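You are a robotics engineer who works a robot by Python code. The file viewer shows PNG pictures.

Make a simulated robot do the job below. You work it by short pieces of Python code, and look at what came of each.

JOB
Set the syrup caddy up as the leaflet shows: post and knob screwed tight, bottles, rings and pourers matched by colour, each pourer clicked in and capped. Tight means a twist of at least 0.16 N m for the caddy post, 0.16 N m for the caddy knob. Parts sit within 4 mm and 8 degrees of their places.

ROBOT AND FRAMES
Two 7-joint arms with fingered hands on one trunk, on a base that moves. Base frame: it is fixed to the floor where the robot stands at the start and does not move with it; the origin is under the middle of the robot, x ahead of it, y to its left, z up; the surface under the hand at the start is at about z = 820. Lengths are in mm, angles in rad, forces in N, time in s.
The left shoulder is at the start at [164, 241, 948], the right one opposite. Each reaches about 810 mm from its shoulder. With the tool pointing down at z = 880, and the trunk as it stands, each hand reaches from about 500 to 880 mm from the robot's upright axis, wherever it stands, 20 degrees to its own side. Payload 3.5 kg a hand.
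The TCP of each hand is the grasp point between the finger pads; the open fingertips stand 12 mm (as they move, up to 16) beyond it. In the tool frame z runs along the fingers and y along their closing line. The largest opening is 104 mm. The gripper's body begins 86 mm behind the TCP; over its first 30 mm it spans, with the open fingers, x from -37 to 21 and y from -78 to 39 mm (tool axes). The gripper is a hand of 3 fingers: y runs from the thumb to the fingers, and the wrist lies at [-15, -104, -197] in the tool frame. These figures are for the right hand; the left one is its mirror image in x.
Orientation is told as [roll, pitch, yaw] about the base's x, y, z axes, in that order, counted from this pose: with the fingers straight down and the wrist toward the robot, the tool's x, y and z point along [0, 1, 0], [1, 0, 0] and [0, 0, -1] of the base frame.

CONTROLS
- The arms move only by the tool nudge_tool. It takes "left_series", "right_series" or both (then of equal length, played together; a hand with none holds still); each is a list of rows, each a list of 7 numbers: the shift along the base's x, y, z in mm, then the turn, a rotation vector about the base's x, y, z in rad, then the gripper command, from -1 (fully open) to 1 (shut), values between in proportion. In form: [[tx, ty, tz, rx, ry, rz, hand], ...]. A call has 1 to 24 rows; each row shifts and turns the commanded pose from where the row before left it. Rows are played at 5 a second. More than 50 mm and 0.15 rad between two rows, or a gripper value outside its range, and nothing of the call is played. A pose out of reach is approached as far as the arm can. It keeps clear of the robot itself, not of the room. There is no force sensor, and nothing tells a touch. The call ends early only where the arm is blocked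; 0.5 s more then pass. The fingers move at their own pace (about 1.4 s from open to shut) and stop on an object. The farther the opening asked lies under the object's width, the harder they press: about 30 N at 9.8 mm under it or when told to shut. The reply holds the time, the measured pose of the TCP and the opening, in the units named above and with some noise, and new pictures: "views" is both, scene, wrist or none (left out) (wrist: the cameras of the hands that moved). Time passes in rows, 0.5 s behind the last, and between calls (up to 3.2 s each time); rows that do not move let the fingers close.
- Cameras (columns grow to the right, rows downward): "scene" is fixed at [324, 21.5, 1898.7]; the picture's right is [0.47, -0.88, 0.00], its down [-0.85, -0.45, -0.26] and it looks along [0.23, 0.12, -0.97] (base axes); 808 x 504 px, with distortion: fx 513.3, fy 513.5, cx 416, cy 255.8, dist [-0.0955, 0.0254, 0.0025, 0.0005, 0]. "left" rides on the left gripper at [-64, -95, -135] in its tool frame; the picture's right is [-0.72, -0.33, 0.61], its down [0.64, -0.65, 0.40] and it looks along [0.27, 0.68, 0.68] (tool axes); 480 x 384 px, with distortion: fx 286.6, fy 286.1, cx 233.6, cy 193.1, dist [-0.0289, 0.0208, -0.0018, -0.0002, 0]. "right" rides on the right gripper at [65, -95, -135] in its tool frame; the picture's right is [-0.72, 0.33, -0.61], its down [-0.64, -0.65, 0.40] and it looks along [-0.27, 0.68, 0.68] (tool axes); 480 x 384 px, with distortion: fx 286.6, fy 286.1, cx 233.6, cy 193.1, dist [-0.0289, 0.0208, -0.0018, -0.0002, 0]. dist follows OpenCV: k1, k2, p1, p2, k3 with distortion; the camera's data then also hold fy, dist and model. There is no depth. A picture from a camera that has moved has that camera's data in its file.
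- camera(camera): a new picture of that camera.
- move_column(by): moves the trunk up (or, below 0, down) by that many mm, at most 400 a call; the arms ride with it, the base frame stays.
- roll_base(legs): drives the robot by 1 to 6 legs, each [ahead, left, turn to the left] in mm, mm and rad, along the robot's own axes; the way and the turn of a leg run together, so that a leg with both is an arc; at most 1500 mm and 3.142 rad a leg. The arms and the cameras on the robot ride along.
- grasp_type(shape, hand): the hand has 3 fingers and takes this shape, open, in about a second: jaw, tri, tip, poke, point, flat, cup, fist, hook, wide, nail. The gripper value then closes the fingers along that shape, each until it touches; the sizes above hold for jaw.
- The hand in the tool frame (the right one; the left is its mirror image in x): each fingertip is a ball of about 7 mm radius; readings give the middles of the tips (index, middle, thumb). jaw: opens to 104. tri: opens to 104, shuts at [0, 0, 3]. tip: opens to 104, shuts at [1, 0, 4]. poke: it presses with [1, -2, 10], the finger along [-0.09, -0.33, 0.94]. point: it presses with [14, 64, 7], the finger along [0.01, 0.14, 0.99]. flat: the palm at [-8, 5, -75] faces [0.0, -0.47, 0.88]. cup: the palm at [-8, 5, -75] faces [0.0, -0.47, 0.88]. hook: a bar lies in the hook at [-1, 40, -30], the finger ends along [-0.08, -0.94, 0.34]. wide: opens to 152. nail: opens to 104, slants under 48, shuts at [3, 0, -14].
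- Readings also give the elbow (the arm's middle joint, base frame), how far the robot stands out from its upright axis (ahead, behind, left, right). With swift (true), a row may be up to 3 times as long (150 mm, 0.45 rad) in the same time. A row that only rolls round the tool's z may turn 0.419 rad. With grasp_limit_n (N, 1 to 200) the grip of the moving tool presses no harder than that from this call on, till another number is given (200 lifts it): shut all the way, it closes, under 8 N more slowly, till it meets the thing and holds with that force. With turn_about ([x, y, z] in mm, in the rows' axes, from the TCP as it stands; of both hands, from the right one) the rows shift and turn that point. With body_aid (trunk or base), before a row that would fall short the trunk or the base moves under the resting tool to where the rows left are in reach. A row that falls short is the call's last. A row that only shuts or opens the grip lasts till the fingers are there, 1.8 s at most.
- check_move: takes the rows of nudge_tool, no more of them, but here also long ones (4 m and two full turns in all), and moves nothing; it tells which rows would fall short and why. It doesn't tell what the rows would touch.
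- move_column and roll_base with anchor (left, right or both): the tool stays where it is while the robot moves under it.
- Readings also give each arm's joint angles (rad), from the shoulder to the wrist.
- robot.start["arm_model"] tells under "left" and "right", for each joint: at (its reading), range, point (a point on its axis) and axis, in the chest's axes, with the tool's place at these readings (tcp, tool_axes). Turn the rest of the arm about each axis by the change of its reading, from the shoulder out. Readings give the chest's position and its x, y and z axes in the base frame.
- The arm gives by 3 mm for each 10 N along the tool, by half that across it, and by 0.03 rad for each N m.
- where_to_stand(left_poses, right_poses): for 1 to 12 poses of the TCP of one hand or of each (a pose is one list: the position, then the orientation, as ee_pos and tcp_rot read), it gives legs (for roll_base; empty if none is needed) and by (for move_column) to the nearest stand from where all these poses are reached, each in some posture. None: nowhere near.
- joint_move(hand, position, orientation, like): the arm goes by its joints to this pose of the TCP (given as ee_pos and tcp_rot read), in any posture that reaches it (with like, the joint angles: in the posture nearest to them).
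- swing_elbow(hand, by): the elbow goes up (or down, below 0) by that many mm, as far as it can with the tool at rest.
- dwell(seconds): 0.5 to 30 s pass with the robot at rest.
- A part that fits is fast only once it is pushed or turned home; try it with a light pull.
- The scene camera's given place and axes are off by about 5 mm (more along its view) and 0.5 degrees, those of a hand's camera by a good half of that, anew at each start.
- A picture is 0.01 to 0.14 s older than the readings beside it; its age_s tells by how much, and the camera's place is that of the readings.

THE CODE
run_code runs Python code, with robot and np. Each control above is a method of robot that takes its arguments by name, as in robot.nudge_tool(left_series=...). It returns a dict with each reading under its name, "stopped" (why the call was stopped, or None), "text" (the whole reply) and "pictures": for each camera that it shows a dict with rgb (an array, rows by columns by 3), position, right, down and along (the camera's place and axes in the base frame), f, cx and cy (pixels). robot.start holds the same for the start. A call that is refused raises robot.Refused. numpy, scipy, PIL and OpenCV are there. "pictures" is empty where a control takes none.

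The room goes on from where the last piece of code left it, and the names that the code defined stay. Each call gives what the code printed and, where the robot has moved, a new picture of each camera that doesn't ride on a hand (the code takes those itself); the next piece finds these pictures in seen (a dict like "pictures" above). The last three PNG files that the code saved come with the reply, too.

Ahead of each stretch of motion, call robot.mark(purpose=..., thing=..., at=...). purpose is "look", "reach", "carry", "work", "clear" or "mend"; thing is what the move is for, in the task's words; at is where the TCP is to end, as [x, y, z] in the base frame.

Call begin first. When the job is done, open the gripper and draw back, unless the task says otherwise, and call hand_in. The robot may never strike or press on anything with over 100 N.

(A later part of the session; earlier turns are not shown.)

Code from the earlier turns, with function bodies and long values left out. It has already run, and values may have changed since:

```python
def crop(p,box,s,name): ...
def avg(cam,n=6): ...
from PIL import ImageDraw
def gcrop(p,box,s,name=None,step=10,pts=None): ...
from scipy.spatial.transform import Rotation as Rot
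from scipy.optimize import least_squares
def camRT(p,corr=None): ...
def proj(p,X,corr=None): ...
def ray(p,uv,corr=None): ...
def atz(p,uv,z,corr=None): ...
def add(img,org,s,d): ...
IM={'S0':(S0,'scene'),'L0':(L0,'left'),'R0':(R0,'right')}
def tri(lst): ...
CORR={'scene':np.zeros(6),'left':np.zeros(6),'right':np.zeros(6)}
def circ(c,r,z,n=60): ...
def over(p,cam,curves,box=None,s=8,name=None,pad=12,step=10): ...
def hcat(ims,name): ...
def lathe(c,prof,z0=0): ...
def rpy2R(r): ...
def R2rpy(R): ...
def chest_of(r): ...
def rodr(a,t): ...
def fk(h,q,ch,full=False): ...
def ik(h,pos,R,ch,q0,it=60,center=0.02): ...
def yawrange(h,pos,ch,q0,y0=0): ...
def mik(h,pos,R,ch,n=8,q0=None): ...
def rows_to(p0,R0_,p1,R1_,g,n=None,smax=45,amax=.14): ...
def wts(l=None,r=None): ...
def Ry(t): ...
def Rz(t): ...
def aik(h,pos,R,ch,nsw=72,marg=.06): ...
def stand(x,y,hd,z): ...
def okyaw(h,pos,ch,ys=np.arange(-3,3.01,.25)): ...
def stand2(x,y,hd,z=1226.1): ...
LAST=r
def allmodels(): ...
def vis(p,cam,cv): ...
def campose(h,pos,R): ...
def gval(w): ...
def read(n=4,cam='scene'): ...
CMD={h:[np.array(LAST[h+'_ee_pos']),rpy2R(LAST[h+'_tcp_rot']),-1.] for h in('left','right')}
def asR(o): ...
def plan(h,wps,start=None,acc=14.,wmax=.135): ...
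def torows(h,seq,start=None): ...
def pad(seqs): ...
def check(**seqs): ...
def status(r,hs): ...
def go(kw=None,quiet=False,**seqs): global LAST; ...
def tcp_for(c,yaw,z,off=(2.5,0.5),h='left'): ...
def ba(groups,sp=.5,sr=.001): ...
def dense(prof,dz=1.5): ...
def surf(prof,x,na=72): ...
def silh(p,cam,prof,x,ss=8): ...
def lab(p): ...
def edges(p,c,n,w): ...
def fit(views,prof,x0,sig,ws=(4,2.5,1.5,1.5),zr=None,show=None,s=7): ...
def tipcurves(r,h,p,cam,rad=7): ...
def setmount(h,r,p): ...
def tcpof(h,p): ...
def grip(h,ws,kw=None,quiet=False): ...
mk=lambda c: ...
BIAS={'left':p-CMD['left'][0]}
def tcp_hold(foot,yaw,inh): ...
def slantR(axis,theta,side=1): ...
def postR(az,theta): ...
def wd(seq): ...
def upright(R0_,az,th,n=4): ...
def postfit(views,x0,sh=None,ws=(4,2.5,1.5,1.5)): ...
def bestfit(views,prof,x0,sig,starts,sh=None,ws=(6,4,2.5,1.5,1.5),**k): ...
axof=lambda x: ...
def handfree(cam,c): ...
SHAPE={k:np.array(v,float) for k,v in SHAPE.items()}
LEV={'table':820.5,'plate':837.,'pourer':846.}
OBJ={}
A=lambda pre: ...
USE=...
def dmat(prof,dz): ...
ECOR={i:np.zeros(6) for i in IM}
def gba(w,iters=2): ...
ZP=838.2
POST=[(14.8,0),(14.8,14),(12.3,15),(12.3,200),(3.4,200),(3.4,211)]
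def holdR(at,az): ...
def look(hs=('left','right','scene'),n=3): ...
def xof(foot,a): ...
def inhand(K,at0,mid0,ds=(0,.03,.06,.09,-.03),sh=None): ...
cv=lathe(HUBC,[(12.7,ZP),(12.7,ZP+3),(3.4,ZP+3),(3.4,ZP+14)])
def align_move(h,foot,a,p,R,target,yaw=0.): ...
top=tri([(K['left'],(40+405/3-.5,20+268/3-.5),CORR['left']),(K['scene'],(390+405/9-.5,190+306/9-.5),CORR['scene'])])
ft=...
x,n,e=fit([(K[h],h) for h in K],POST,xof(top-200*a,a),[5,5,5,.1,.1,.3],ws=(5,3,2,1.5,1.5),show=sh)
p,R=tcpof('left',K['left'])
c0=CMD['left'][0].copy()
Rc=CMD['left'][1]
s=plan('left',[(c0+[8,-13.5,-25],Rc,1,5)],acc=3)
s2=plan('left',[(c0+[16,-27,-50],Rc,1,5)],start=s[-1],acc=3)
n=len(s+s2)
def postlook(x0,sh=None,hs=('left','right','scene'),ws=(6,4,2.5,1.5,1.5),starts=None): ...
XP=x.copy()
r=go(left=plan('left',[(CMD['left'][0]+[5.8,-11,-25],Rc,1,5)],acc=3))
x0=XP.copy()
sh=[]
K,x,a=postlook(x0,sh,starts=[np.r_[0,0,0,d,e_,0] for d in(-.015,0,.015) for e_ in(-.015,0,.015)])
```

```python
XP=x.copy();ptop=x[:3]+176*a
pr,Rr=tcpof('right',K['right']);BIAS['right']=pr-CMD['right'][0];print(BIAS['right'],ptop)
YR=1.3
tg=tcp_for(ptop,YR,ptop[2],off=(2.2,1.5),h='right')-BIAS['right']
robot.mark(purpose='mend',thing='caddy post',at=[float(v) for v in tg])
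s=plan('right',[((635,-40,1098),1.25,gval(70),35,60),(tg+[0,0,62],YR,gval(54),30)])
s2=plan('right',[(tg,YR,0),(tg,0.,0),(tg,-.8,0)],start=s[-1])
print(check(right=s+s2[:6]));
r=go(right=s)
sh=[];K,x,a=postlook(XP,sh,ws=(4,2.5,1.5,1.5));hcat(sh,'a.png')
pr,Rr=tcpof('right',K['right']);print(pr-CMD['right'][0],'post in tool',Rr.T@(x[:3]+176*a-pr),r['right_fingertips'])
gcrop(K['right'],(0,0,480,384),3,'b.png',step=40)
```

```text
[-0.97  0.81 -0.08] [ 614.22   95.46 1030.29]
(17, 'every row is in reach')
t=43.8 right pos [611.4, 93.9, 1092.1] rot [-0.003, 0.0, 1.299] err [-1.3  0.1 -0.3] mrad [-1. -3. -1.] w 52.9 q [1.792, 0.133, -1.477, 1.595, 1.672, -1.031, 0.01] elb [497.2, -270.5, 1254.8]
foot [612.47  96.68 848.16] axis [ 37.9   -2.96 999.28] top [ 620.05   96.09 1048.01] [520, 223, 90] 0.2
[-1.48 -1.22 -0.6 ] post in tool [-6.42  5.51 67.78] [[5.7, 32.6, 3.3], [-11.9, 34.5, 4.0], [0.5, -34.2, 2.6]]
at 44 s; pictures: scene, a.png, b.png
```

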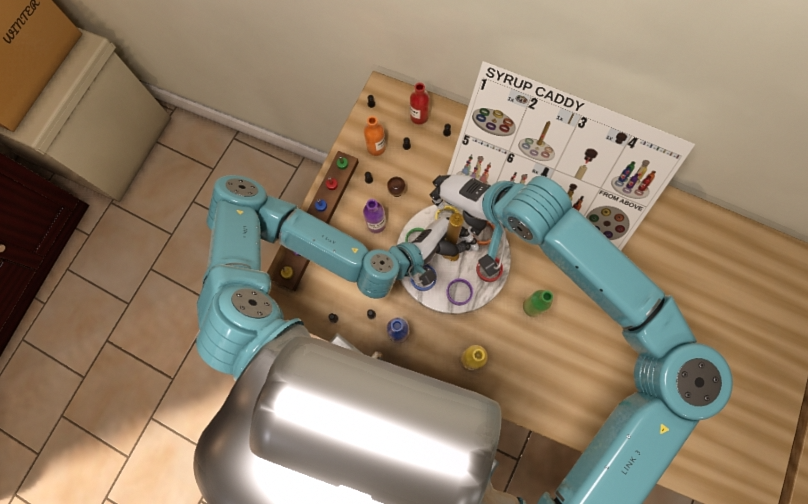

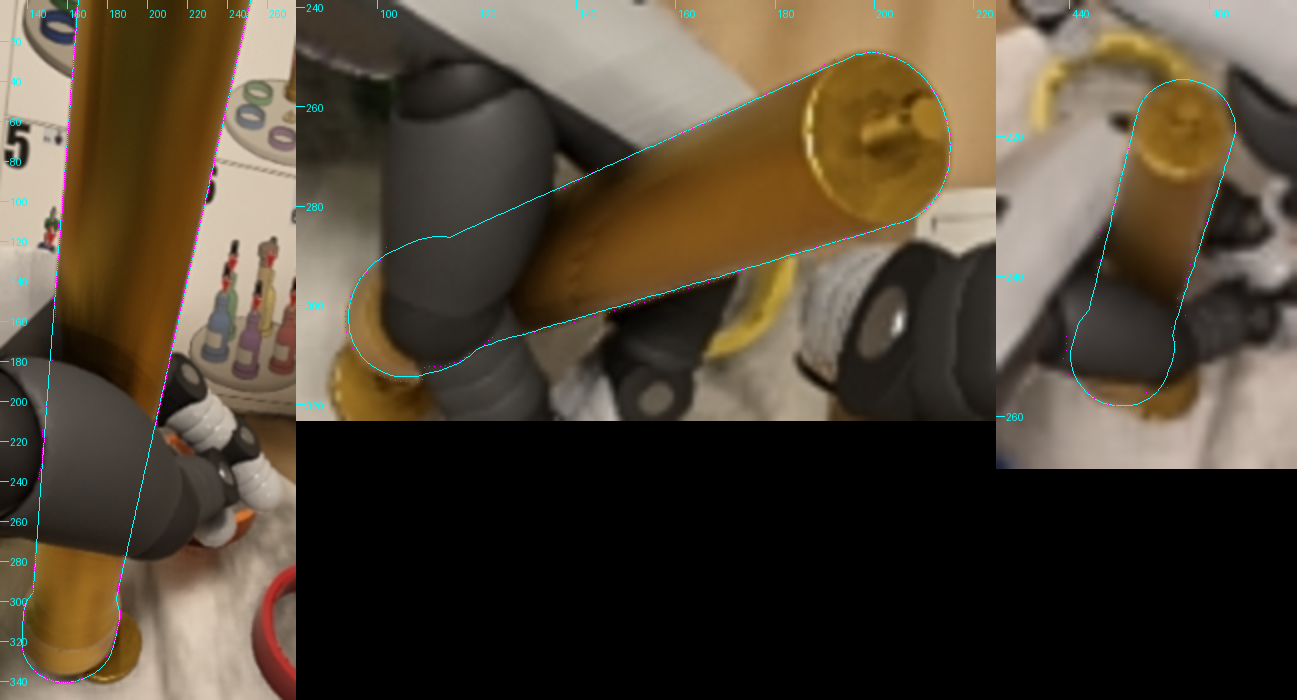

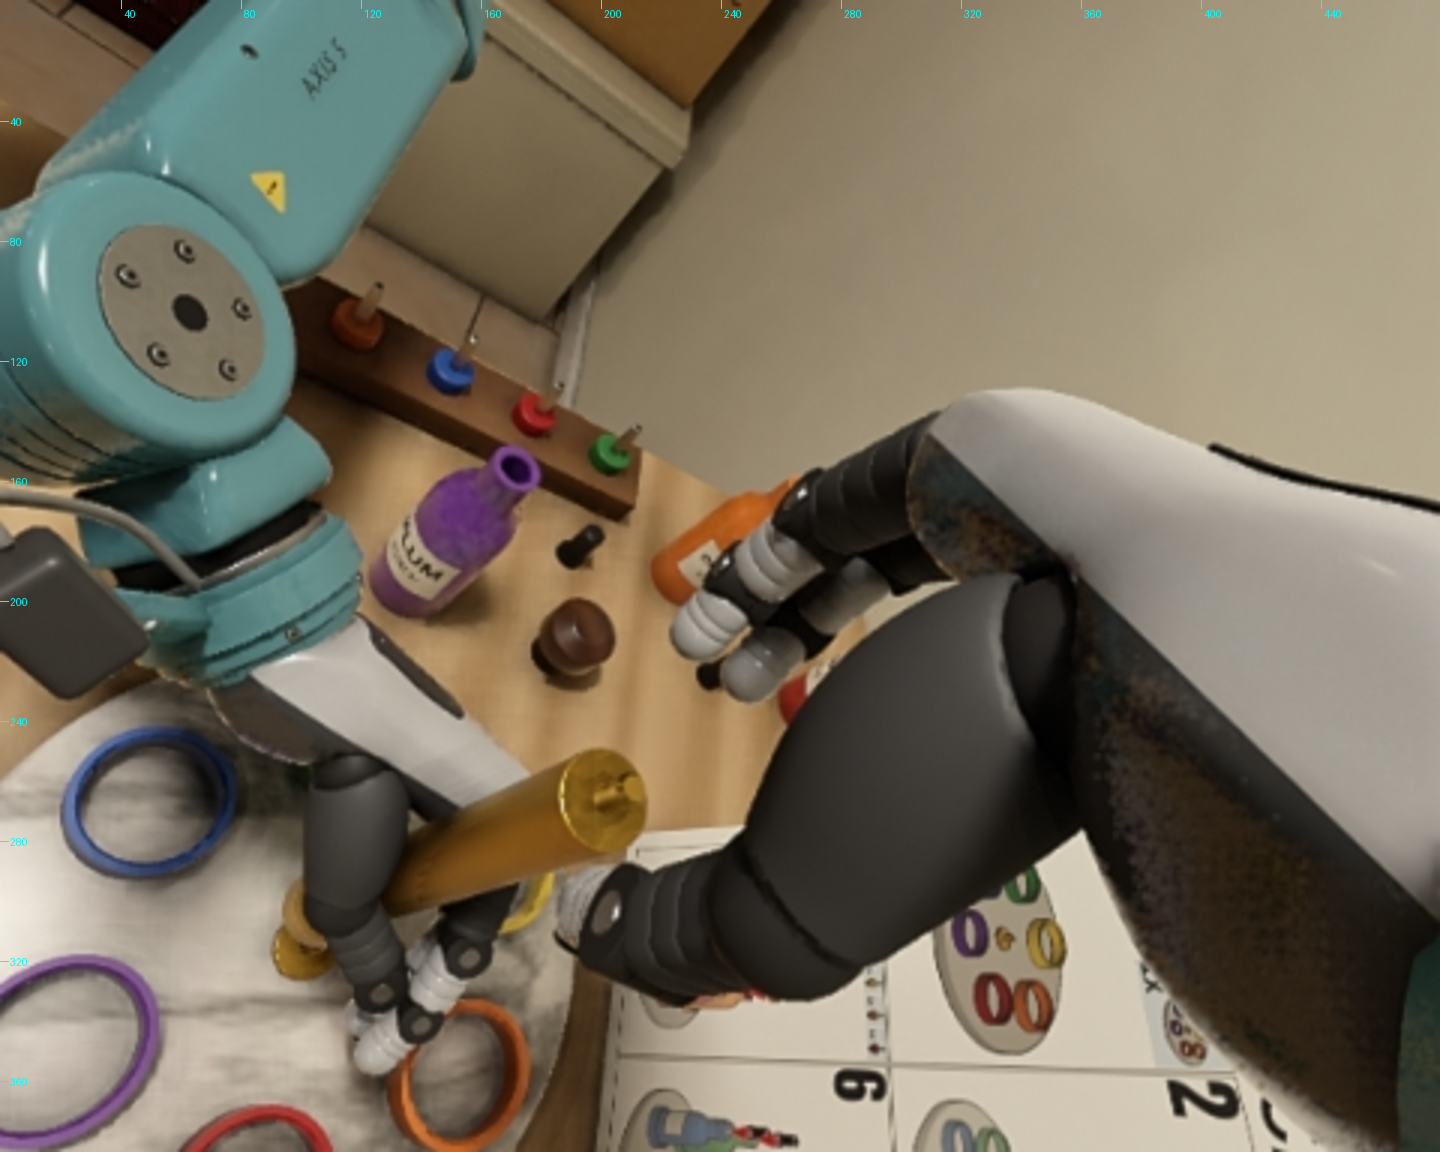

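```python
def addview(name,p,cam,objs):
    IM[name]=(p,cam);ECOR[name]=np.zeros(6);USE[name]=objs
addview('R10',K['right'],'right',['R_blue','R_purple','R_red','R_orange','B_purple','knob','c4','P_green','P_red','P_blue','P_orange'])
addview('L10',K['left'],'left',['R_red','B_red','c3'])
def models(objs):
    cv=[]
    for o in objs:
        ty,lv,xy=OBJ[o];cv+=lathe(xy,[SHAPE[ty][0],SHAPE[ty][-1]],LEV[lv])
    return cv
a1=over(K['right'],'right',models(USE['R10']),(0,80,240,384),3.5,step=40)
for w in(3,2.5,2,1.5,1.5):st=gba(w)
print(st)
for c in CORR:print(c,CORR[c][:3],np.degrees(CORR[c][3:]))
for i in USE:print(i,ECOR[i][:3],ECOR[i][3:]*1000)
print(LEV,OBJ['hub'],OBJ['plate'])
a2=over(K['right'],'right',models(USE['R10'])+lathe(XP[:3]+200*axof(XP),[(12.3,1054.3)]),(0,80,240,384),3.5,step=40);hcat([a1,a2],'a.png')
for sg in([5,5,5,.1,.1,.3],[5,5,.1,.1,.1,.1]):
    sh=[];x,n,e=fit([(K[h],h) for h in K],POST,XP,sg,ws=(5,4,2.5,1.5,1.5),show=sh);a=axof(x);print(x,x[:3]+200*a,n,e)
hcat(sh,'b.png')
```

```text
{'ES0': 0.15, 'ES9': 0.26, 'EL0': 0.15, 'EL1': 0.13, 'EL2': 0.2, 'EL5': 0.22, 'EL6': 0.15, 'ER0': 0.15, 'ER1': 0.12, 'ER2': 0.17, 'ER10': 0.14, 'EL10': 0.12}
scene [ 1.43 -2.46 -8.49] [-0.26  0.05 -0.58]
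left [-2.38  0.12  2.25] [-0.22 -0.02 -0.14]
right [-0.93 -0.76 -0.27] [ 0.23 -0.1  -0.03]
S0 [ 0.  0. -0.] [-0.  0.  0.]
S9 [-0. -0.  0.] [ 0. -0. -0.]
L0 [ 0.29 -0.33  0.07] [0.84 0.74 0.79]
L1 [-0.32  0.22  0.37] [-0.47 -0.46  0.29]
L2 [-0.01 -0.14  0.02] [ 0.18 -0.14 -0.12]
L5 [ 0.29 -0.2   0.19] [ 0.12  0.38 -0.36]
L6 [-0.49 -0.13 -0.21] [ 0.13 -0.43  0.  ]
R0 [ 0.2   0.54 -0.32] [-0.34 -0.69 -0.6 ]
R1 [-0.18 -0.39  0.04] [ 0.69 -0.06  0.62]
R2 [0.05 0.1  0.03] [-1.27  1.02  0.61]
R10 [-0.08 -0.26  0.25] [ 1.04 -0.32 -0.65]
L10 [ 0.21  0.57 -0.42] [-0.91 -0.1  -0.67]
{'table': np.float64(819.8660315453222), 'plate': np.float64(838.6762331718078), 'pourer': np.float64(851.5514247710364)} ['hub', 'plate', array([613.71,  83.16])] ['plate', 'table', array([613.91,  83.35])]
[611.48  96.29 850.     0.04  -0.     0.22] [ 618.83   95.66 1049.86] [524, 225, 91] 0.19847210053346417
[613.44  96.33 850.37   0.03  -0.     0.24] [ 618.49   95.66 1050.31] [529, 207, 88] 0.17984170166201952
at 44 s; pictures: a.png, b.png
```

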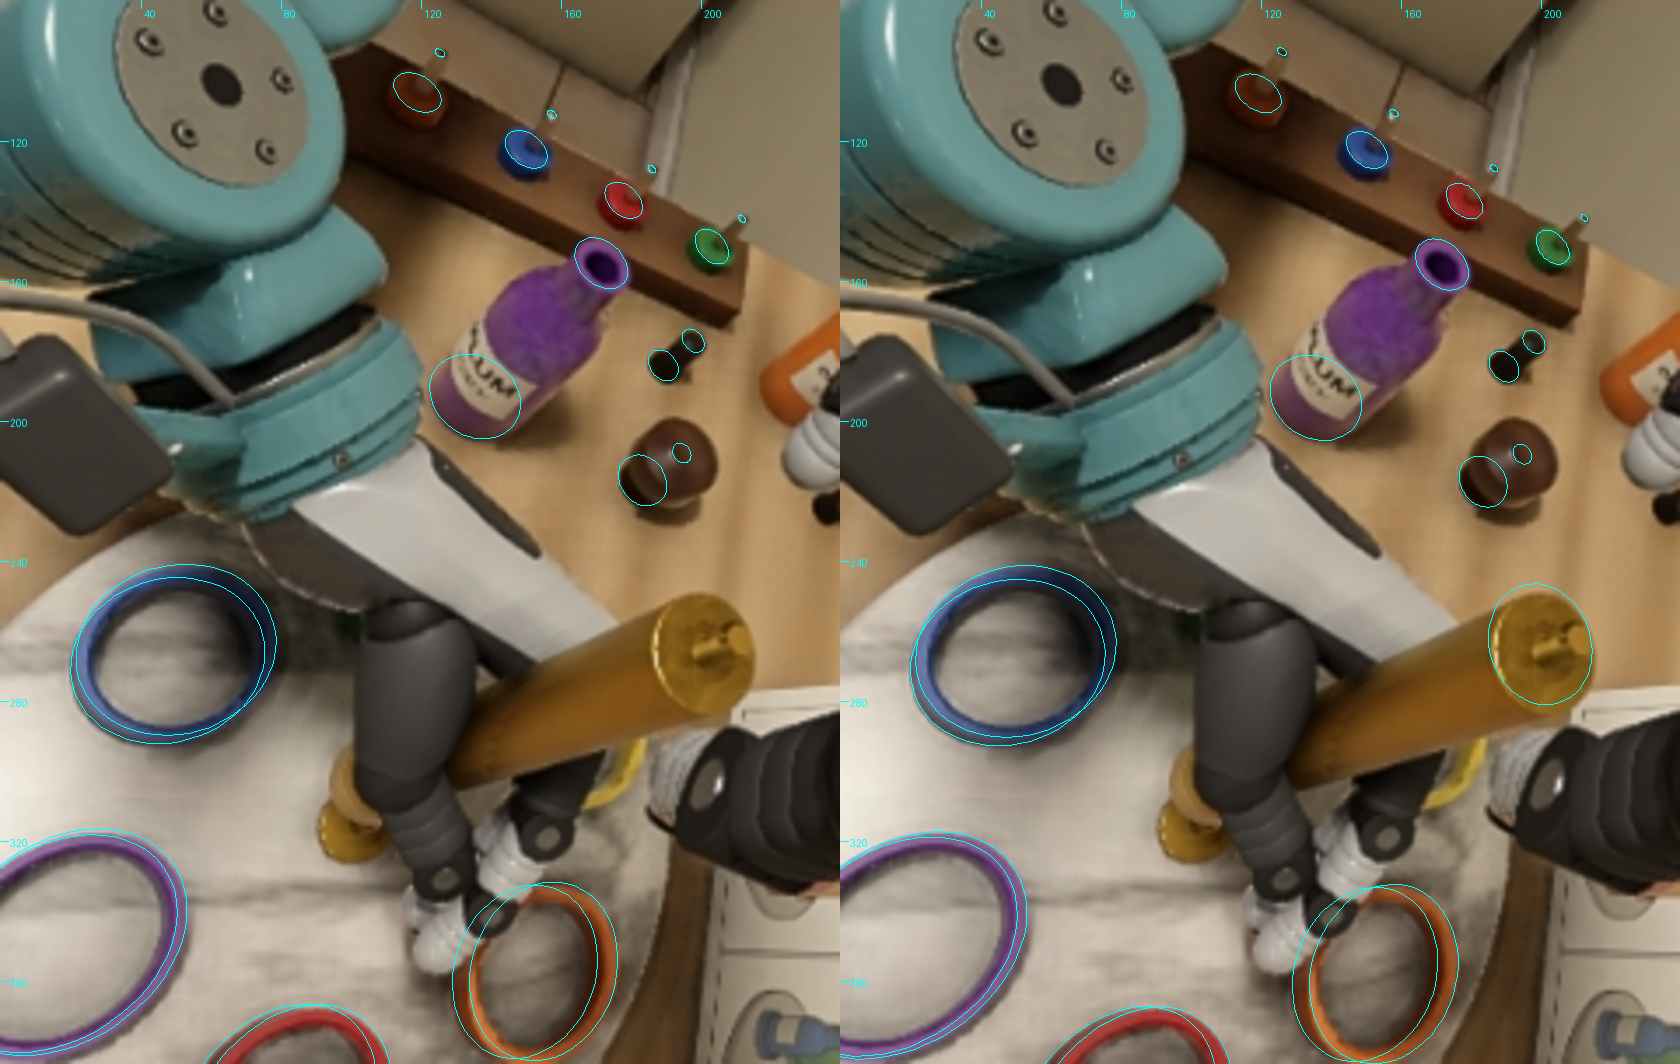

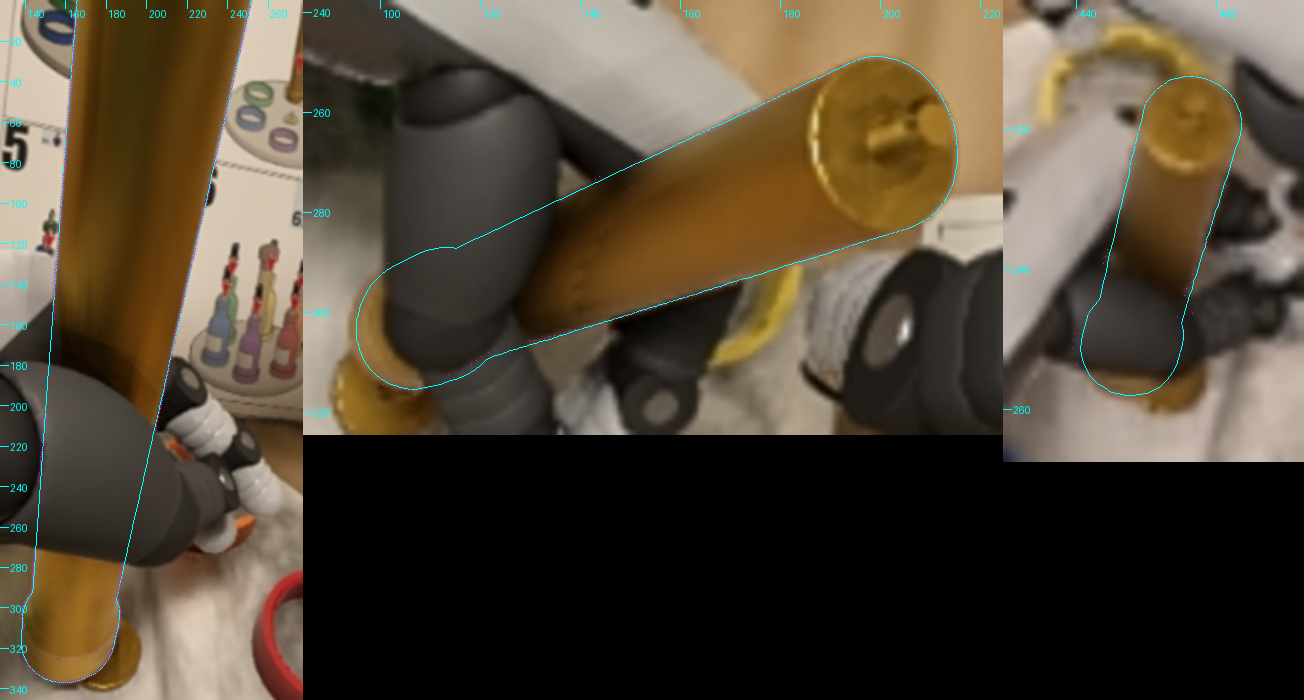

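```python
def fit(views,prof,x0,sig,ws=(4,2.5,1.5,1.5),zr=None,show=None,s=7,start=None,nmax=50):
    prof=dense(prof);x0=np.array(list(x0)+[0]*(6-len(x0)),float);x=x0.copy() if start is None else np.array(start,float);sig=np.array(sig,float)
    for w in ws:
        D=[]
        for v in views:
            p,cam=v[:2];c,n,idx,u0=silh(p,cam,prof,x);e,ok,gm=edges(p,c,n,w)
            if zr is not None:zz=prof[idx//72,1];ok&=(zz>=zr[0])&(zz<=zr[1])
            if len(v)>2 and v[2] is not None:ok&=v[2](c)
            D.append((p,cam,idx[ok],n[ok],(c+n*e[:,None])[ok],(c-u0)[ok],np.sqrt(np.clip(gm[ok]/25,0,1))*min(1,np.sqrt(nmax/max(ok.sum(),1)))))
        def raw(y):
            S=surf(prof,x0+y*sig).reshape(-1,3)
            return [((proj(p,S[i],CORR[cam])+o-t)*n).sum(1) if len(i) else np.zeros(0) for p,cam,i,n,t,o,wt in D]
        W=np.concatenate([d[6] for d in D])
        def res(y):
            r=np.concatenate(raw(y));return np.r_[y,W*np.sign(r)*np.sqrt(np.log1p((r/.5)**2))*.5/.4]
        so=least_squares(res,(x-x0)/sig);x=x0+so.x*sig
    rr=raw(so.x)
    if show is not None:
        for v,d in zip(views,D):
            p,cam=v[:2];c=silh(p,cam,prof,x)[0];h,w=p['rgb'].shape[:2]
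            box=(max(0,int(c[:,0].min()-10)),max(0,int(c[:,1].min()-10)),min(w,int(c[:,0].max()+10)),min(h,int(c[:,1].max()+10)))
            if box[2]<=box[0] or box[3]<=box[1]:continue
            sc=min(s,700/max(box[2]-box[0],box[3]-box[1]));im=gcrop(p,box,sc,step=20);dr=ImageDraw.Draw(im)
            dr.line([((a-box[0]+.5)*sc,(b-box[1]+.5)*sc) for a,b in np.vstack([c,c[:1]])],fill=(0,255,255))
            for a,b in d[4]:dr.point(((a-box[0]+.5)*sc,(b-box[1]+.5)*sc),fill=(255,0,255))
            show.append(im)
    return x,[int((np.abs(r)<.6).sum()) for r in rr],float(np.median(np.abs(np.concatenate(rr))))
x0=XP.copy();x0[2]=853.3
x,n,e=fit([(K[h],h) for h in K],POST,x0,[5,5,.3,.1,.1,.1]);a=axof(x);print(x,x[:3]+200*a,n,e)
ptop=x[:3]+176*a;BIAS['right']=pr-CMD['right'][0]
tg=tcp_for(ptop,YR,ptop[2],off=(2.2,1.3),h='right')-BIAS['right'];print(ptop,tg)
r=go(right=plan('right',[(tg+[0,0,38],YR,gval(50),16,10),(tg,YR,gval(40),12)]));print(r['right_fingertips'],r['left_fingertips'])
K=look();KS={'post_r':K};pr,Rr=tcpof('right',K['right'])
sh=[];x0[:]=x;x0[2]=853.3;x,n,e=fit([(K[h],h) for h in K],POST,x0,[5,5,.3,.1,.1,.1],show=sh);a=axof(x);print(x,x[:3]+200*a,n,e);hcat(sh,'a.png')
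print(pr-CMD['right'][0],'post in tool',Rr.T@(x[:3]+176*a-pr))
over(K['right'],'right',tipcurves(r,'right',K['right'],'right'),(130,170,310,330),7,'b.png')
```

```text
[612.19  96.3  852.72   0.03  -0.     0.16] [ 618.29   95.6  1052.63] [474, 126, 67] 0.23065038117955589
[ 617.56   95.68 1028.64] [ 616.57   96.24 1029.23]
t=45.4 right pos [616.2, 95.8, 1029.2] rot [-0.003, 0.0, 1.299] err [-0.4 -0.4 -0. ] mrad [-1. -3. -1.] w 40.7 q [1.684, 0.129, -1.562, 1.592, 1.569, -0.932, 0.0] elb [501.9, -270.8, 1225.4]
[[5.9, 26.5, 4.2], [-10.7, 28.1, 3.8], [-0.5, -26.8, 2.7]] [[-6.8, -0.9, 2.1], [12.8, 1.5, 1.6], [1.9, 10.4, -2.3]]
[611.68  96.38 853.48   0.03  -0.     0.1 ] [ 617.75   95.57 1053.39] [476, 228, 51] 0.2207237110487893
[-0.01 -0.45 -0.11] post in tool [-0.47  0.01 -0.27]
at 45 s; pictures: scene, a.png, b.png
```

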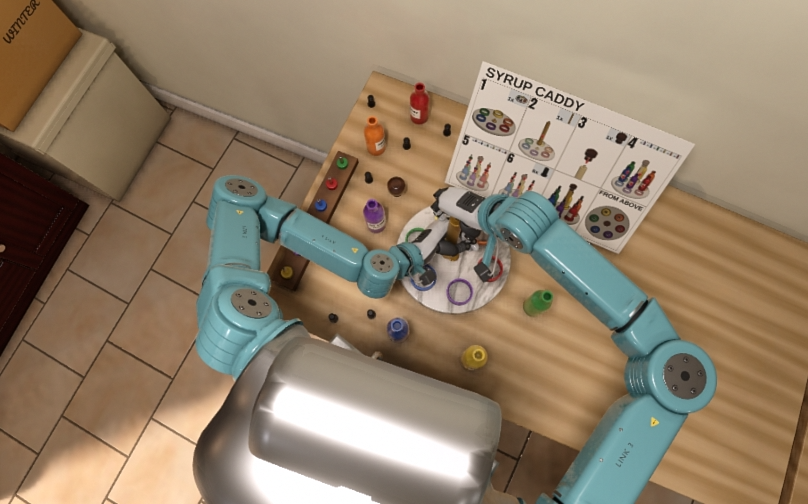

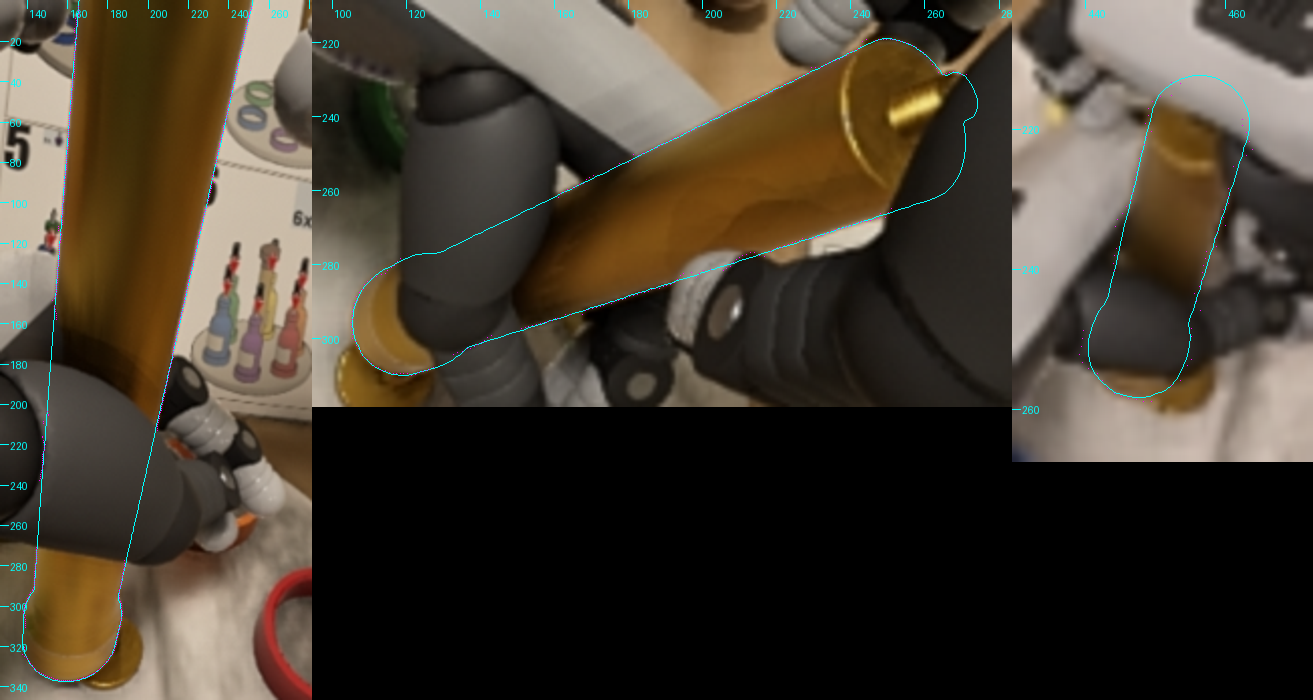

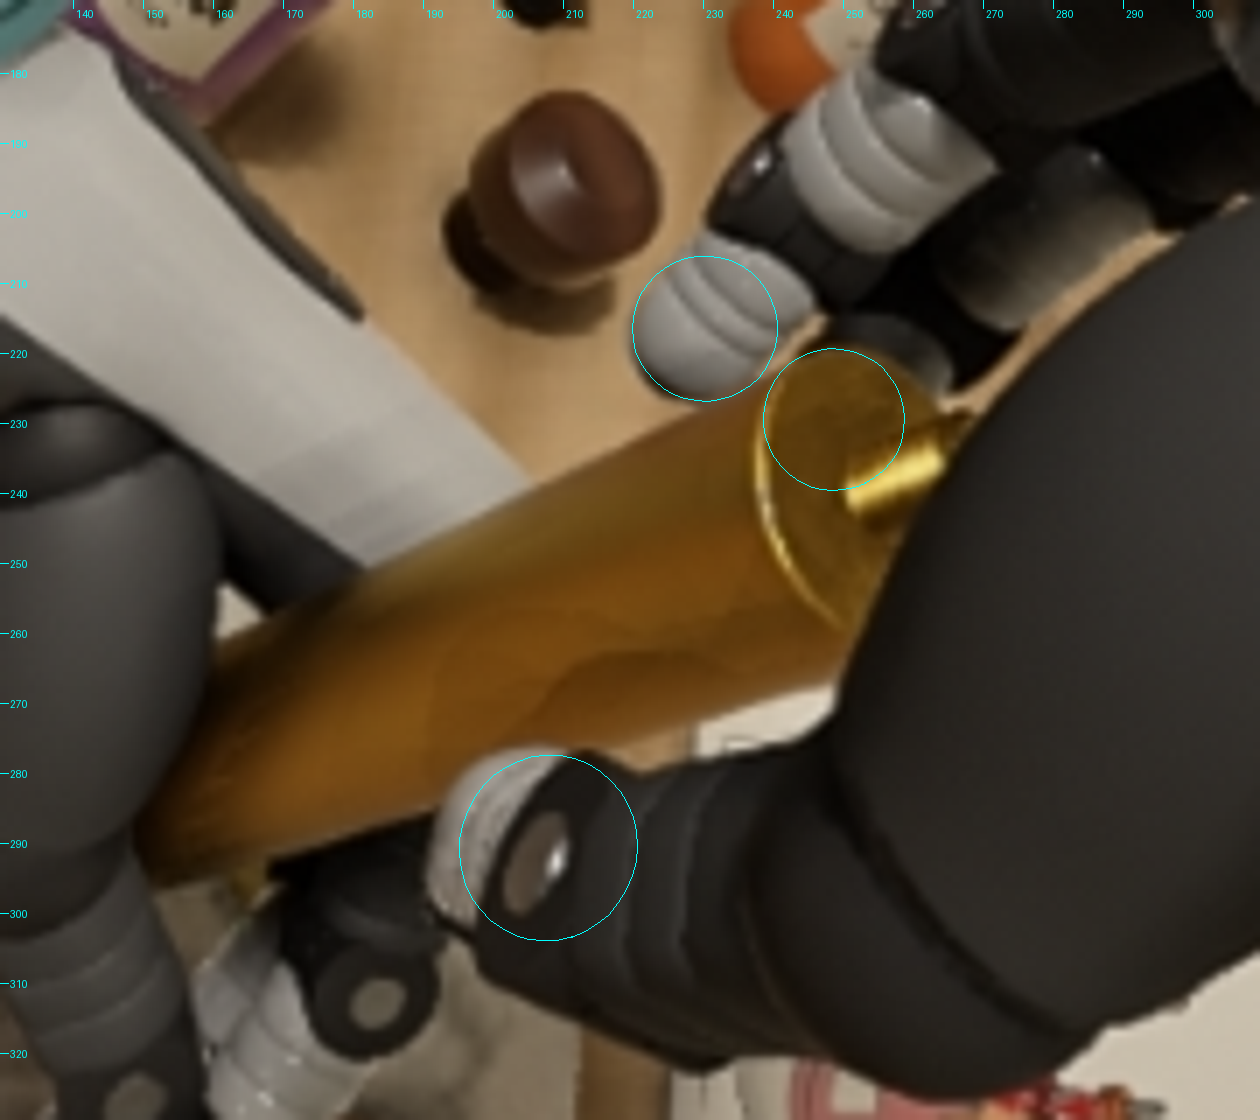

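```python
q=CMD['right'][0]+[-1.7,-.6,0];Q=CMD['right'][1]
r=go(right=[(q,Q,gval(31)),(q,Q,gval(24)),(q,Q,gval(0))]);print(r['right_fingertips'])
r=grip('left',[30]);print(r['left_fingertips'],r['right_fingertips'],r['right_grip_width'])
K=look();KS['post_r2']=K;pr,Rr=tcpof('right',K['right'])
sh=[];x0[:]=x;x0[2]=853.3;x,n,e=fit([(K[h],h) for h in K],POST,x0,[5,5,.3,.1,.1,.1],show=sh);a=axof(x);print(x,x[:3]+200*a,n,e);hcat(sh,'a.png')
print(pr-CMD['right'][0],'post in tool',Rr.T@(x[:3]+176*a-pr),Rr.T@a*1000)
```

```text
t=47.2 right pos [615.6, 95.1, 1029.0] rot [-0.001, -0.002, 1.299] err [ 0.7 -0.5 -0.2] mrad [ 2. -1. -1.] w 20.2 q [1.684, 0.133, -1.564, 1.602, 1.567, -0.932, 0.005] elb [497.8, -271.6, 1224.6]
[[5.3, 14.5, 3.3], [-12.2, 16.0, 3.1], [0.2, -15.8, 2.8]]
t=48.6 left pos [628.2, 50.6, 912.7] rot [-0.949, -0.012, 0.34] err [-1.1 -2.3  2.6] mrad [-3.  5.  0.] w 28.2 q [0.77, 0.867, -1.447, 2.269, -0.319, -1.103, 2.553] elb [451.0, 450.1, 1053.9]
[[-5.9, 21.1, 4.5], [10.8, 21.1, 4.2], [-0.5, -22.8, 3.2]] [[6.0, 15.5, 3.9], [-11.3, 15.7, 2.4], [0.2, -15.8, 2.8]] 18.6
[611.55  96.04 853.55   0.04  -0.     0.18] [ 619.6    95.35 1053.39] [333, 184, 37] 0.16624348707039419
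[ 0.39 -0.51  0.45] post in tool [-3.17  1.2   0.28] [ -40.15   10.2  -999.14]
at 49 s; pictures: scene, a.png
```

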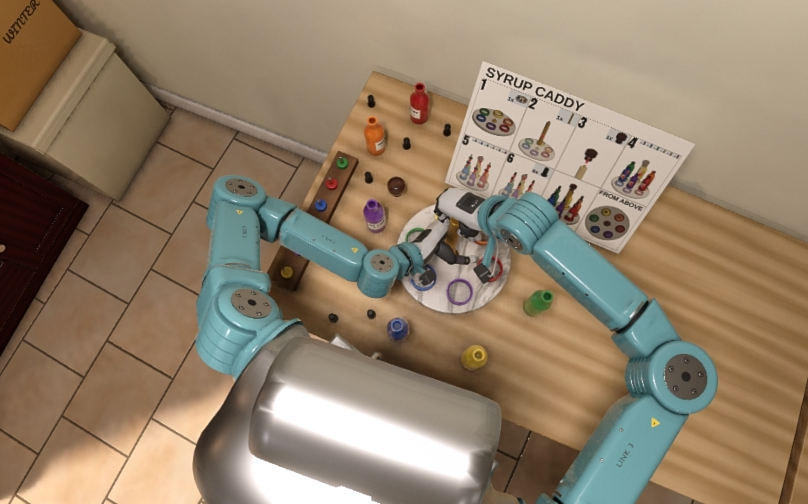

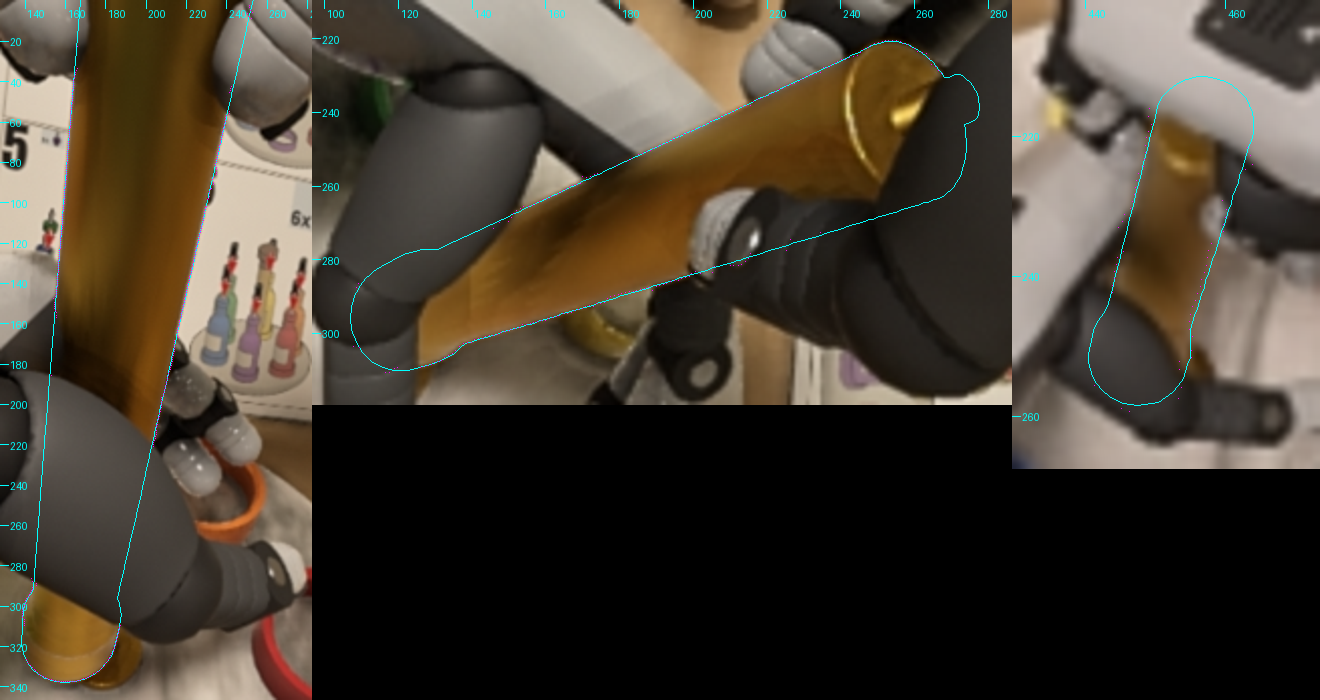

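```python
at_r=Rr.T@a;ft_r=Rr.T@(x[:3]-pr)
q=CMD['right'][0]+[-4.5,-12.5,7]
r=go(right=plan('right',[(CMD['right'][0]+[0,-2,5],Q,1,4,3),(q,Q,1,5)],acc=3));print(r['right_fingertips'])
K=look();KS['post_r3']=K;pr,Rr=tcpof('right',K['right'])
def heldfit(K,h,ft,at,sh=None,dd=(0,),zs=.5,l=176):
    p,R=tcpof(h,K[h]);mid=ft+l*at;best=None
    for d in dd:
        a0=at*(1-d)+d*(R.T@[0,0,1]);a0/=np.linalg.norm(a0)
        o=fit([(K[c],c) for c in K],POST,xof(p+R@(mid-l*a0),R@a0),[5,5,zs,.1,.1,.1],ws=(5,3,2,1.5))
        if best is None or sum(o[1])>sum(best[1]):best=o
    x,n,e=fit([(K[c],c) for c in K],POST,best[0],[5,5,zs,.1,.1,.1],ws=(1.5,1.5),show=sh);a=axof(x)
    print('foot',x[:3],'axis',a*1000,n,round(e,2),'| tool',R.T@(x[:3]+l*a-p),R.T@a*1000,'| true-cmd',p-CMD[h][0],Rot.from_matrix(R@CMD[h][1].T).as_rotvec()*1000)
    return x,a,p,R
sh=[];x,a,pr,Rr=heldfit(K,'right',ft_r,at_r,sh,dd=(0,.5,1),zs=2);hcat(sh,'a.png')
```

```text
t=50.1 right pos [609.6, 81.7, 1036.7] rot [-0.003, 0.0, 1.299] err [-0.8 -1.4  0.5] mrad [-1. -3. -1.] w 16.1 q [1.695, 0.178, -1.552, 1.653, 1.571, -0.944, 0.014] elb [493.3, -281.9, 1227.9]
[[3.5, 13.8, 4.8], [-11.1, 15.1, 3.2], [0.7, -16.1, 1.5]]
foot [611.17  81.18 859.83] axis [  9.88   5.44 999.94] [394, 183, 41] 0.25 | tool [-3.2   0.26 -0.2 ] [ -12.22   10.34 -999.87] | true-cmd [-0.61 -0.4  -0.63] [ 1.24 -4.66 -0.97]
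at 50 s; pictures: scene, a.png
```

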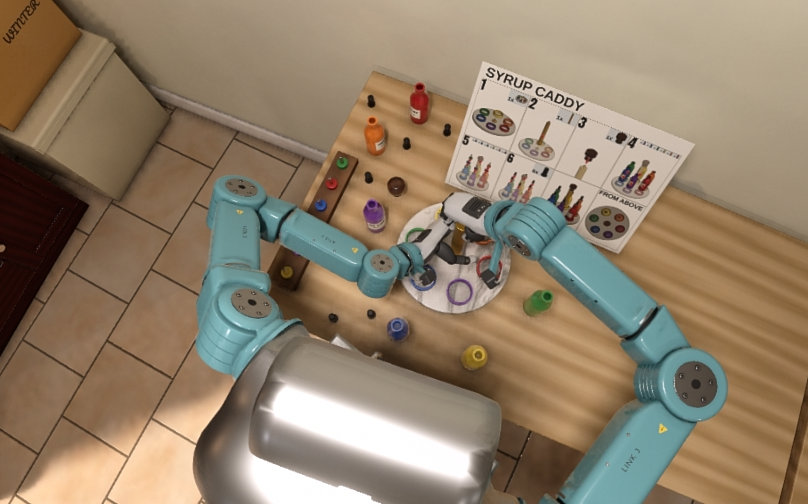

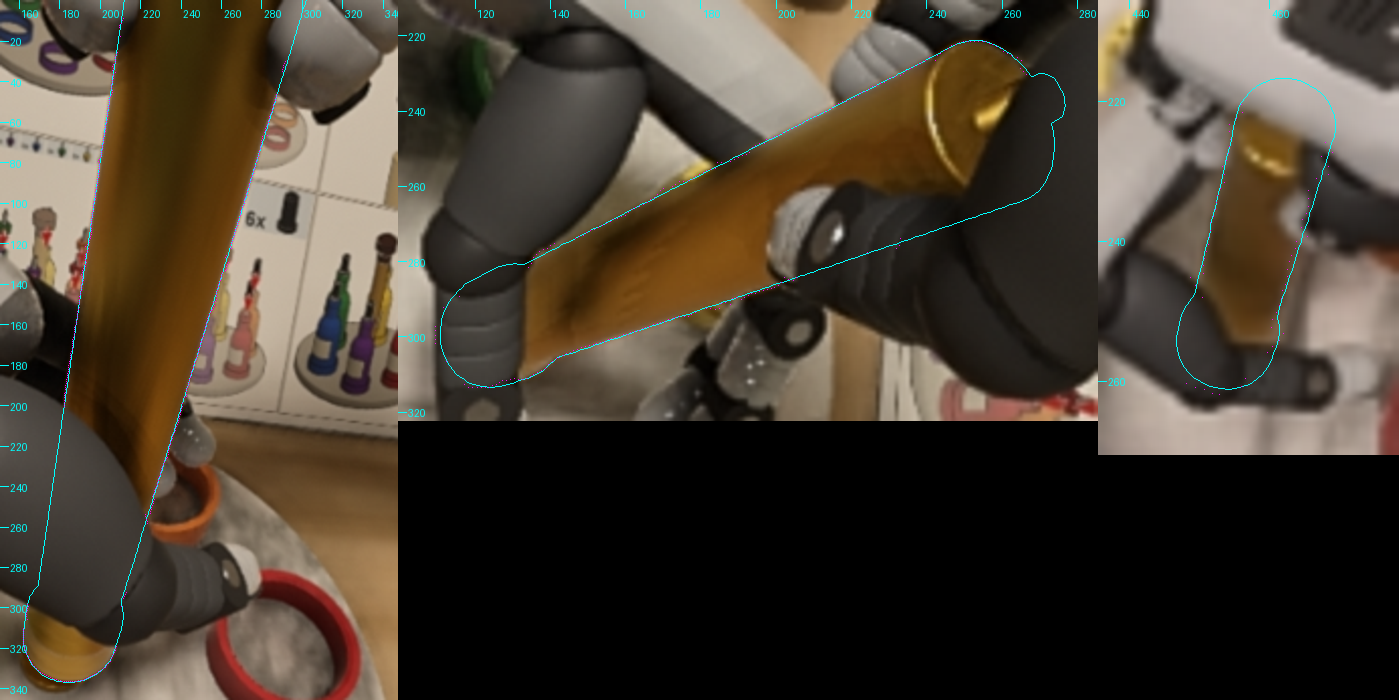

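```python
XR=x.copy();at_r=Rr.T@a;ft_r=Rr.T@(x[:3]-pr)
pl,Rl=tcpof('left',K['left']);BIAS['left']=pl-CMD['left'][0]
print('post in left tool',Rl.T@(x[:3]+100*a-pl),Rl.T@a)
pts=np.array([[613.7,83.2,842],[613.7,83.2,950],[613.7,83.2,1045.]])
for nm,pos,R_ in [('back110',pl-Rl[:,2]*110,Rl),('back160',pl-Rl[:,2]*160,Rl),('knob-1.2',(691,267,1000),asR(-1.2)),('knob-1.5',(691,267,1000),asR(-1.5)),('mid',(640,260,1010),asR(-1.3)),('mid2',(640,250,1000),rpy2R([-.3,0,-.8])),('mid3',(660,270,1000),rpy2R([0,-.35,-1.3]))]:
    c=campose('left',pos,R_);uv=proj(c,pts);print(nm,np.array(pos),c['position'],uv.ravel(),handfree('left',uv))
print(LAST['text'])
```

```text
post in left tool [-19.31  -5.11 -54.4 ] [-0.81  0.03 -0.59]
back110 [597.9  136.53 976.67] [ 481.77  171.69 1105.95] [261.18 332.57 302.69 264.62 368.15 155.98] [False  True  True]
back160 [ 583.96  174.66 1005.85] [ 467.83  209.82 1135.13] [286.23 335.73 328.64 278.12 390.1  193.58] [False  True  True]
knob-1.2 [ 691  267 1000] [ 596.54  333.17 1134.66] [362.49 122.16 327.62  56.52 276.24 -40.01] [ True  True  True]
knob-1.5 [ 691  267 1000] [ 620.31  358.13 1134.66] [315.49 135.26 273.34  80.5  215.16   5.27] [ True  True  True]
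mid [ 640  260 1010] [ 552.62  335.27 1144.66] [313.9  154.03 271.57 103.96 213.21  35.28] [ True  True  True]
mid2 [ 640  250 1000] [ 557.83  303.88 1147.58] [353.9  186.15 346.6  119.06 335.26  17.5 ] [ True  True  True]
mid3 [ 660  270 1000] [ 561.82  384.16 1093.62] [364.84 183.93 316.22 123.65 260.43  55.05] [ True  True  True]
time: 50.1
left_ee_pos: [628.3, 50.4, 912.7]
left_tcp_rot: [-0.948, -0.014, 0.34]
left_grip_width: 28.2
left_shape: jaw
left_fingertips: [[-5.9, 21.1, 4.5], [10.8, 21.1, 4.2], [-0.5, -22.8, 3.2]]
left_joint angles: [0.77, 0.867, -1.447, 2.271, -0.321, -1.105, 2.553]
left_elbow: [448.9, 448.2, 1052.5]
right_ee_pos: [609.6, 81.7, 1036.7]
right_tcp_rot: [-0.003, 0.0, 1.299]
right_grip_width: 16.1
right_shape: jaw
right_fingertips: [[3.5, 13.8, 4.8], [-11.1, 15.1, 3.2], [0.7, -16.1, 1.5]]
right_joint angles: [1.695, 0.178, -1.552, 1.653, 1.571, -0.944, 0.014]
right_elbow: [493.3, -281.9, 1227.9]
right joints allow a turn about the tool's z of: [2.269, -1.396]
trunk travel left (down, up): [-320.0, 434.0]
robot x, y, heading: [179.4, 40.7, -0.169]
stands out: [478.0, 240.0, 516.0, 317.0]
chest position: [222.9, 30.5, 1226.0]
chest axes: [[0.9802, -0.1631, -0.1118], [0.1642, 0.9864, 0.0], [0.1103, -0.0183, 0.9937]]
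at 50 s; pictures: none, as the robot has not moved
```

```python
c0=CMD['left'][0].copy();Rc=CMD['left'][1];zt=Rc[:,2]
robot.mark(purpose='clear',thing='caddy post',at=[665,300,1010])
s=[(c0,Rc,gval(50)),(c0-zt*3,Rc,gval(72))]
s+=plan('left',[(c0-zt*115,Rc,gval(72),22,25),((665,300,1010),-1.35,gval(72),35)],start=s[-1],wmax=.11,acc=10)
ck=check(left=s);print(ck,min(wd(s)));assert 'every row' in ck[1]
r=go(left=s);print(r['right_fingertips'],r['right_grip_width'])
K=look();KS['post_r4']=K
sh=[];x,a,pr,Rr=heldfit(K,'right',ft_r,at_r,sh,zs=2);hcat(sh,'a.png')
cv=lathe(OBJ['hub'][2],[(12.7,ZP),(12.7,ZP+3.5),(3.4,ZP+3.5),(3.4,ZP+15)])
hcat([over(K['left'],'left',cv,s=14,pad=16),over(K['right'],'right',cv,s=12,pad=16)],'b.png')
```

```text
(32, 'left hand would fall short: row 4, 5, 6 (row 4: joint 4 at its end (1 is at the shoulder); short by 26.0 mm and 0.017 rad; another posture of the arm reaches the last pose; with body_aid the robot looks for a place from which the rows are in reach)') 221
Traceback (most recent call last):
  File "code49", line 6, in <module>
    ck=check(left=s);print(ck,min(wd(s)));assert 'every row' in ck[1]
                                                 ^^^^^^^^^^^^^^^^^^^^
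AssertionError
at 50 s; pictures: scene
```

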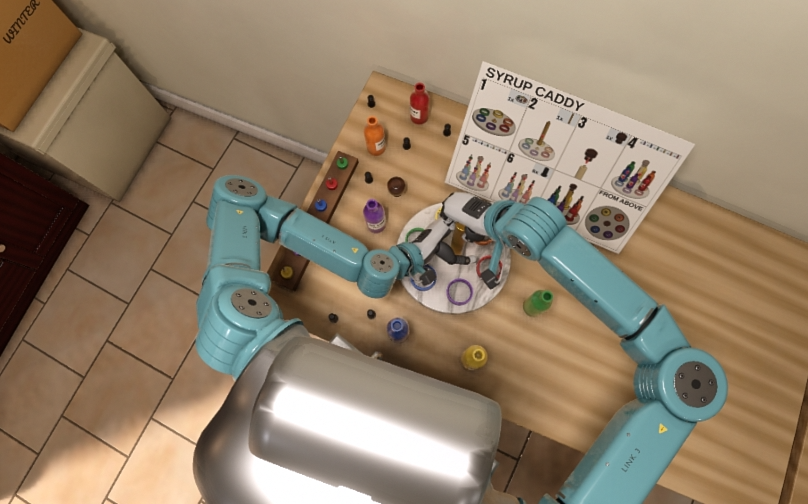

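```python
def about(p,R,c,ang):
    c=np.r_[c[:2],0.];return c+Rz(ang)@(np.array(p)-c),Rz(ang)@R
s=[(c0,Rc,gval(50)),(c0-zt*2,Rc,gval(72))]
w1=about(c0-zt*50-[0,0,6],Rc,XR,-.25);w2=about(c0-zt*105-[0,0,10],Rc,XR,-.45)
s+=plan('left',[(*w1,gval(72),22,30),(*w2,gval(72),25,25),((665,300,1010),-1.35,gval(72),35)],start=s[-1],wmax=.11,acc=10)
ck=check(left=s);print(ck,min(wd(s)))
for q,Q,_ in s[:12]:
    t=Q.T@(XR[:3]-q);d=Q.T@[0,0,1];print(q,(t-d*t[0]/d[0]).round(0))
assert 'every row' in ck[1]
r=go(left=s);print(r['right_fingertips'],r['right_grip_width'])
K=look();KS['post_r4']=K
sh=[];x,a,pr,Rr=heldfit(K,'right',ft_r,at_r,sh,zs=2);hcat(sh,'a.png')
cv=lathe(OBJ['hub'][2],[(12.7,ZP),(12.7,ZP+3.5),(3.4,ZP+3.5),(3.4,ZP+15)])
hcat([over(K['left'],'left',cv,s=14,pad=16),over(K['right'],'right',cv,s=12,pad=16)],'b.png')
```

```text
(31, 'every row is in reach') 288
[629.3   52.87 910.13] [  0.  -7. -40.]
[628.74  54.39 911.3 ] [  0.  -7. -38.]
[628.21  56.05 912.34] [  0.  -8. -36.]
[626.64  61.02 915.44] [  0.  -9. -29.]
[624.31  68.36 920.01] [  0. -10. -19.]
[621.96  75.8  924.65] [  0. -10.  -9.]
[619.79  83.5  929.46] [ 0. -9.  1.]
[618.88  92.89 935.45] [ 0. -9. 14.]
[619.61 104.42 942.92] [ 0. -9. 28.]
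[621.37 117.3  951.32] [ 0. -9. 45.]
[623.32 130.33 959.3 ] [-0. -8. 62.]
[625.59 141.2  963.84] [-0. -7. 78.]
t=59.6 left pos [665.7, 298.4, 1012.2] rot [0.002, -0.002, -1.353] err [ 0.7 -1.6  2.2] mrad [-2. -2. -3.] w 73.2 q [0.71, 1.215, -0.424, 1.827, 1.782, -1.365, -0.773] elb [413.8, 525.9, 1142.7]
[[6.1, 7.1, 4.1], [-10.8, 8.4, 4.7], [-1.8, -6.4, 2.6]] 0.0
foot [609.47  79.49 864.85] axis [ 19.43   2.32 999.81] [46, 68, 37] 0.57 | tool [-3.56 -2.22 -5.31] [ -22.12    9.89 -999.71] | true-cmd [-0.29 -0.14 -0.74] [ 1.27 -4.54 -1.5 ]
at 60 s; pictures: scene, a.png, b.png
```

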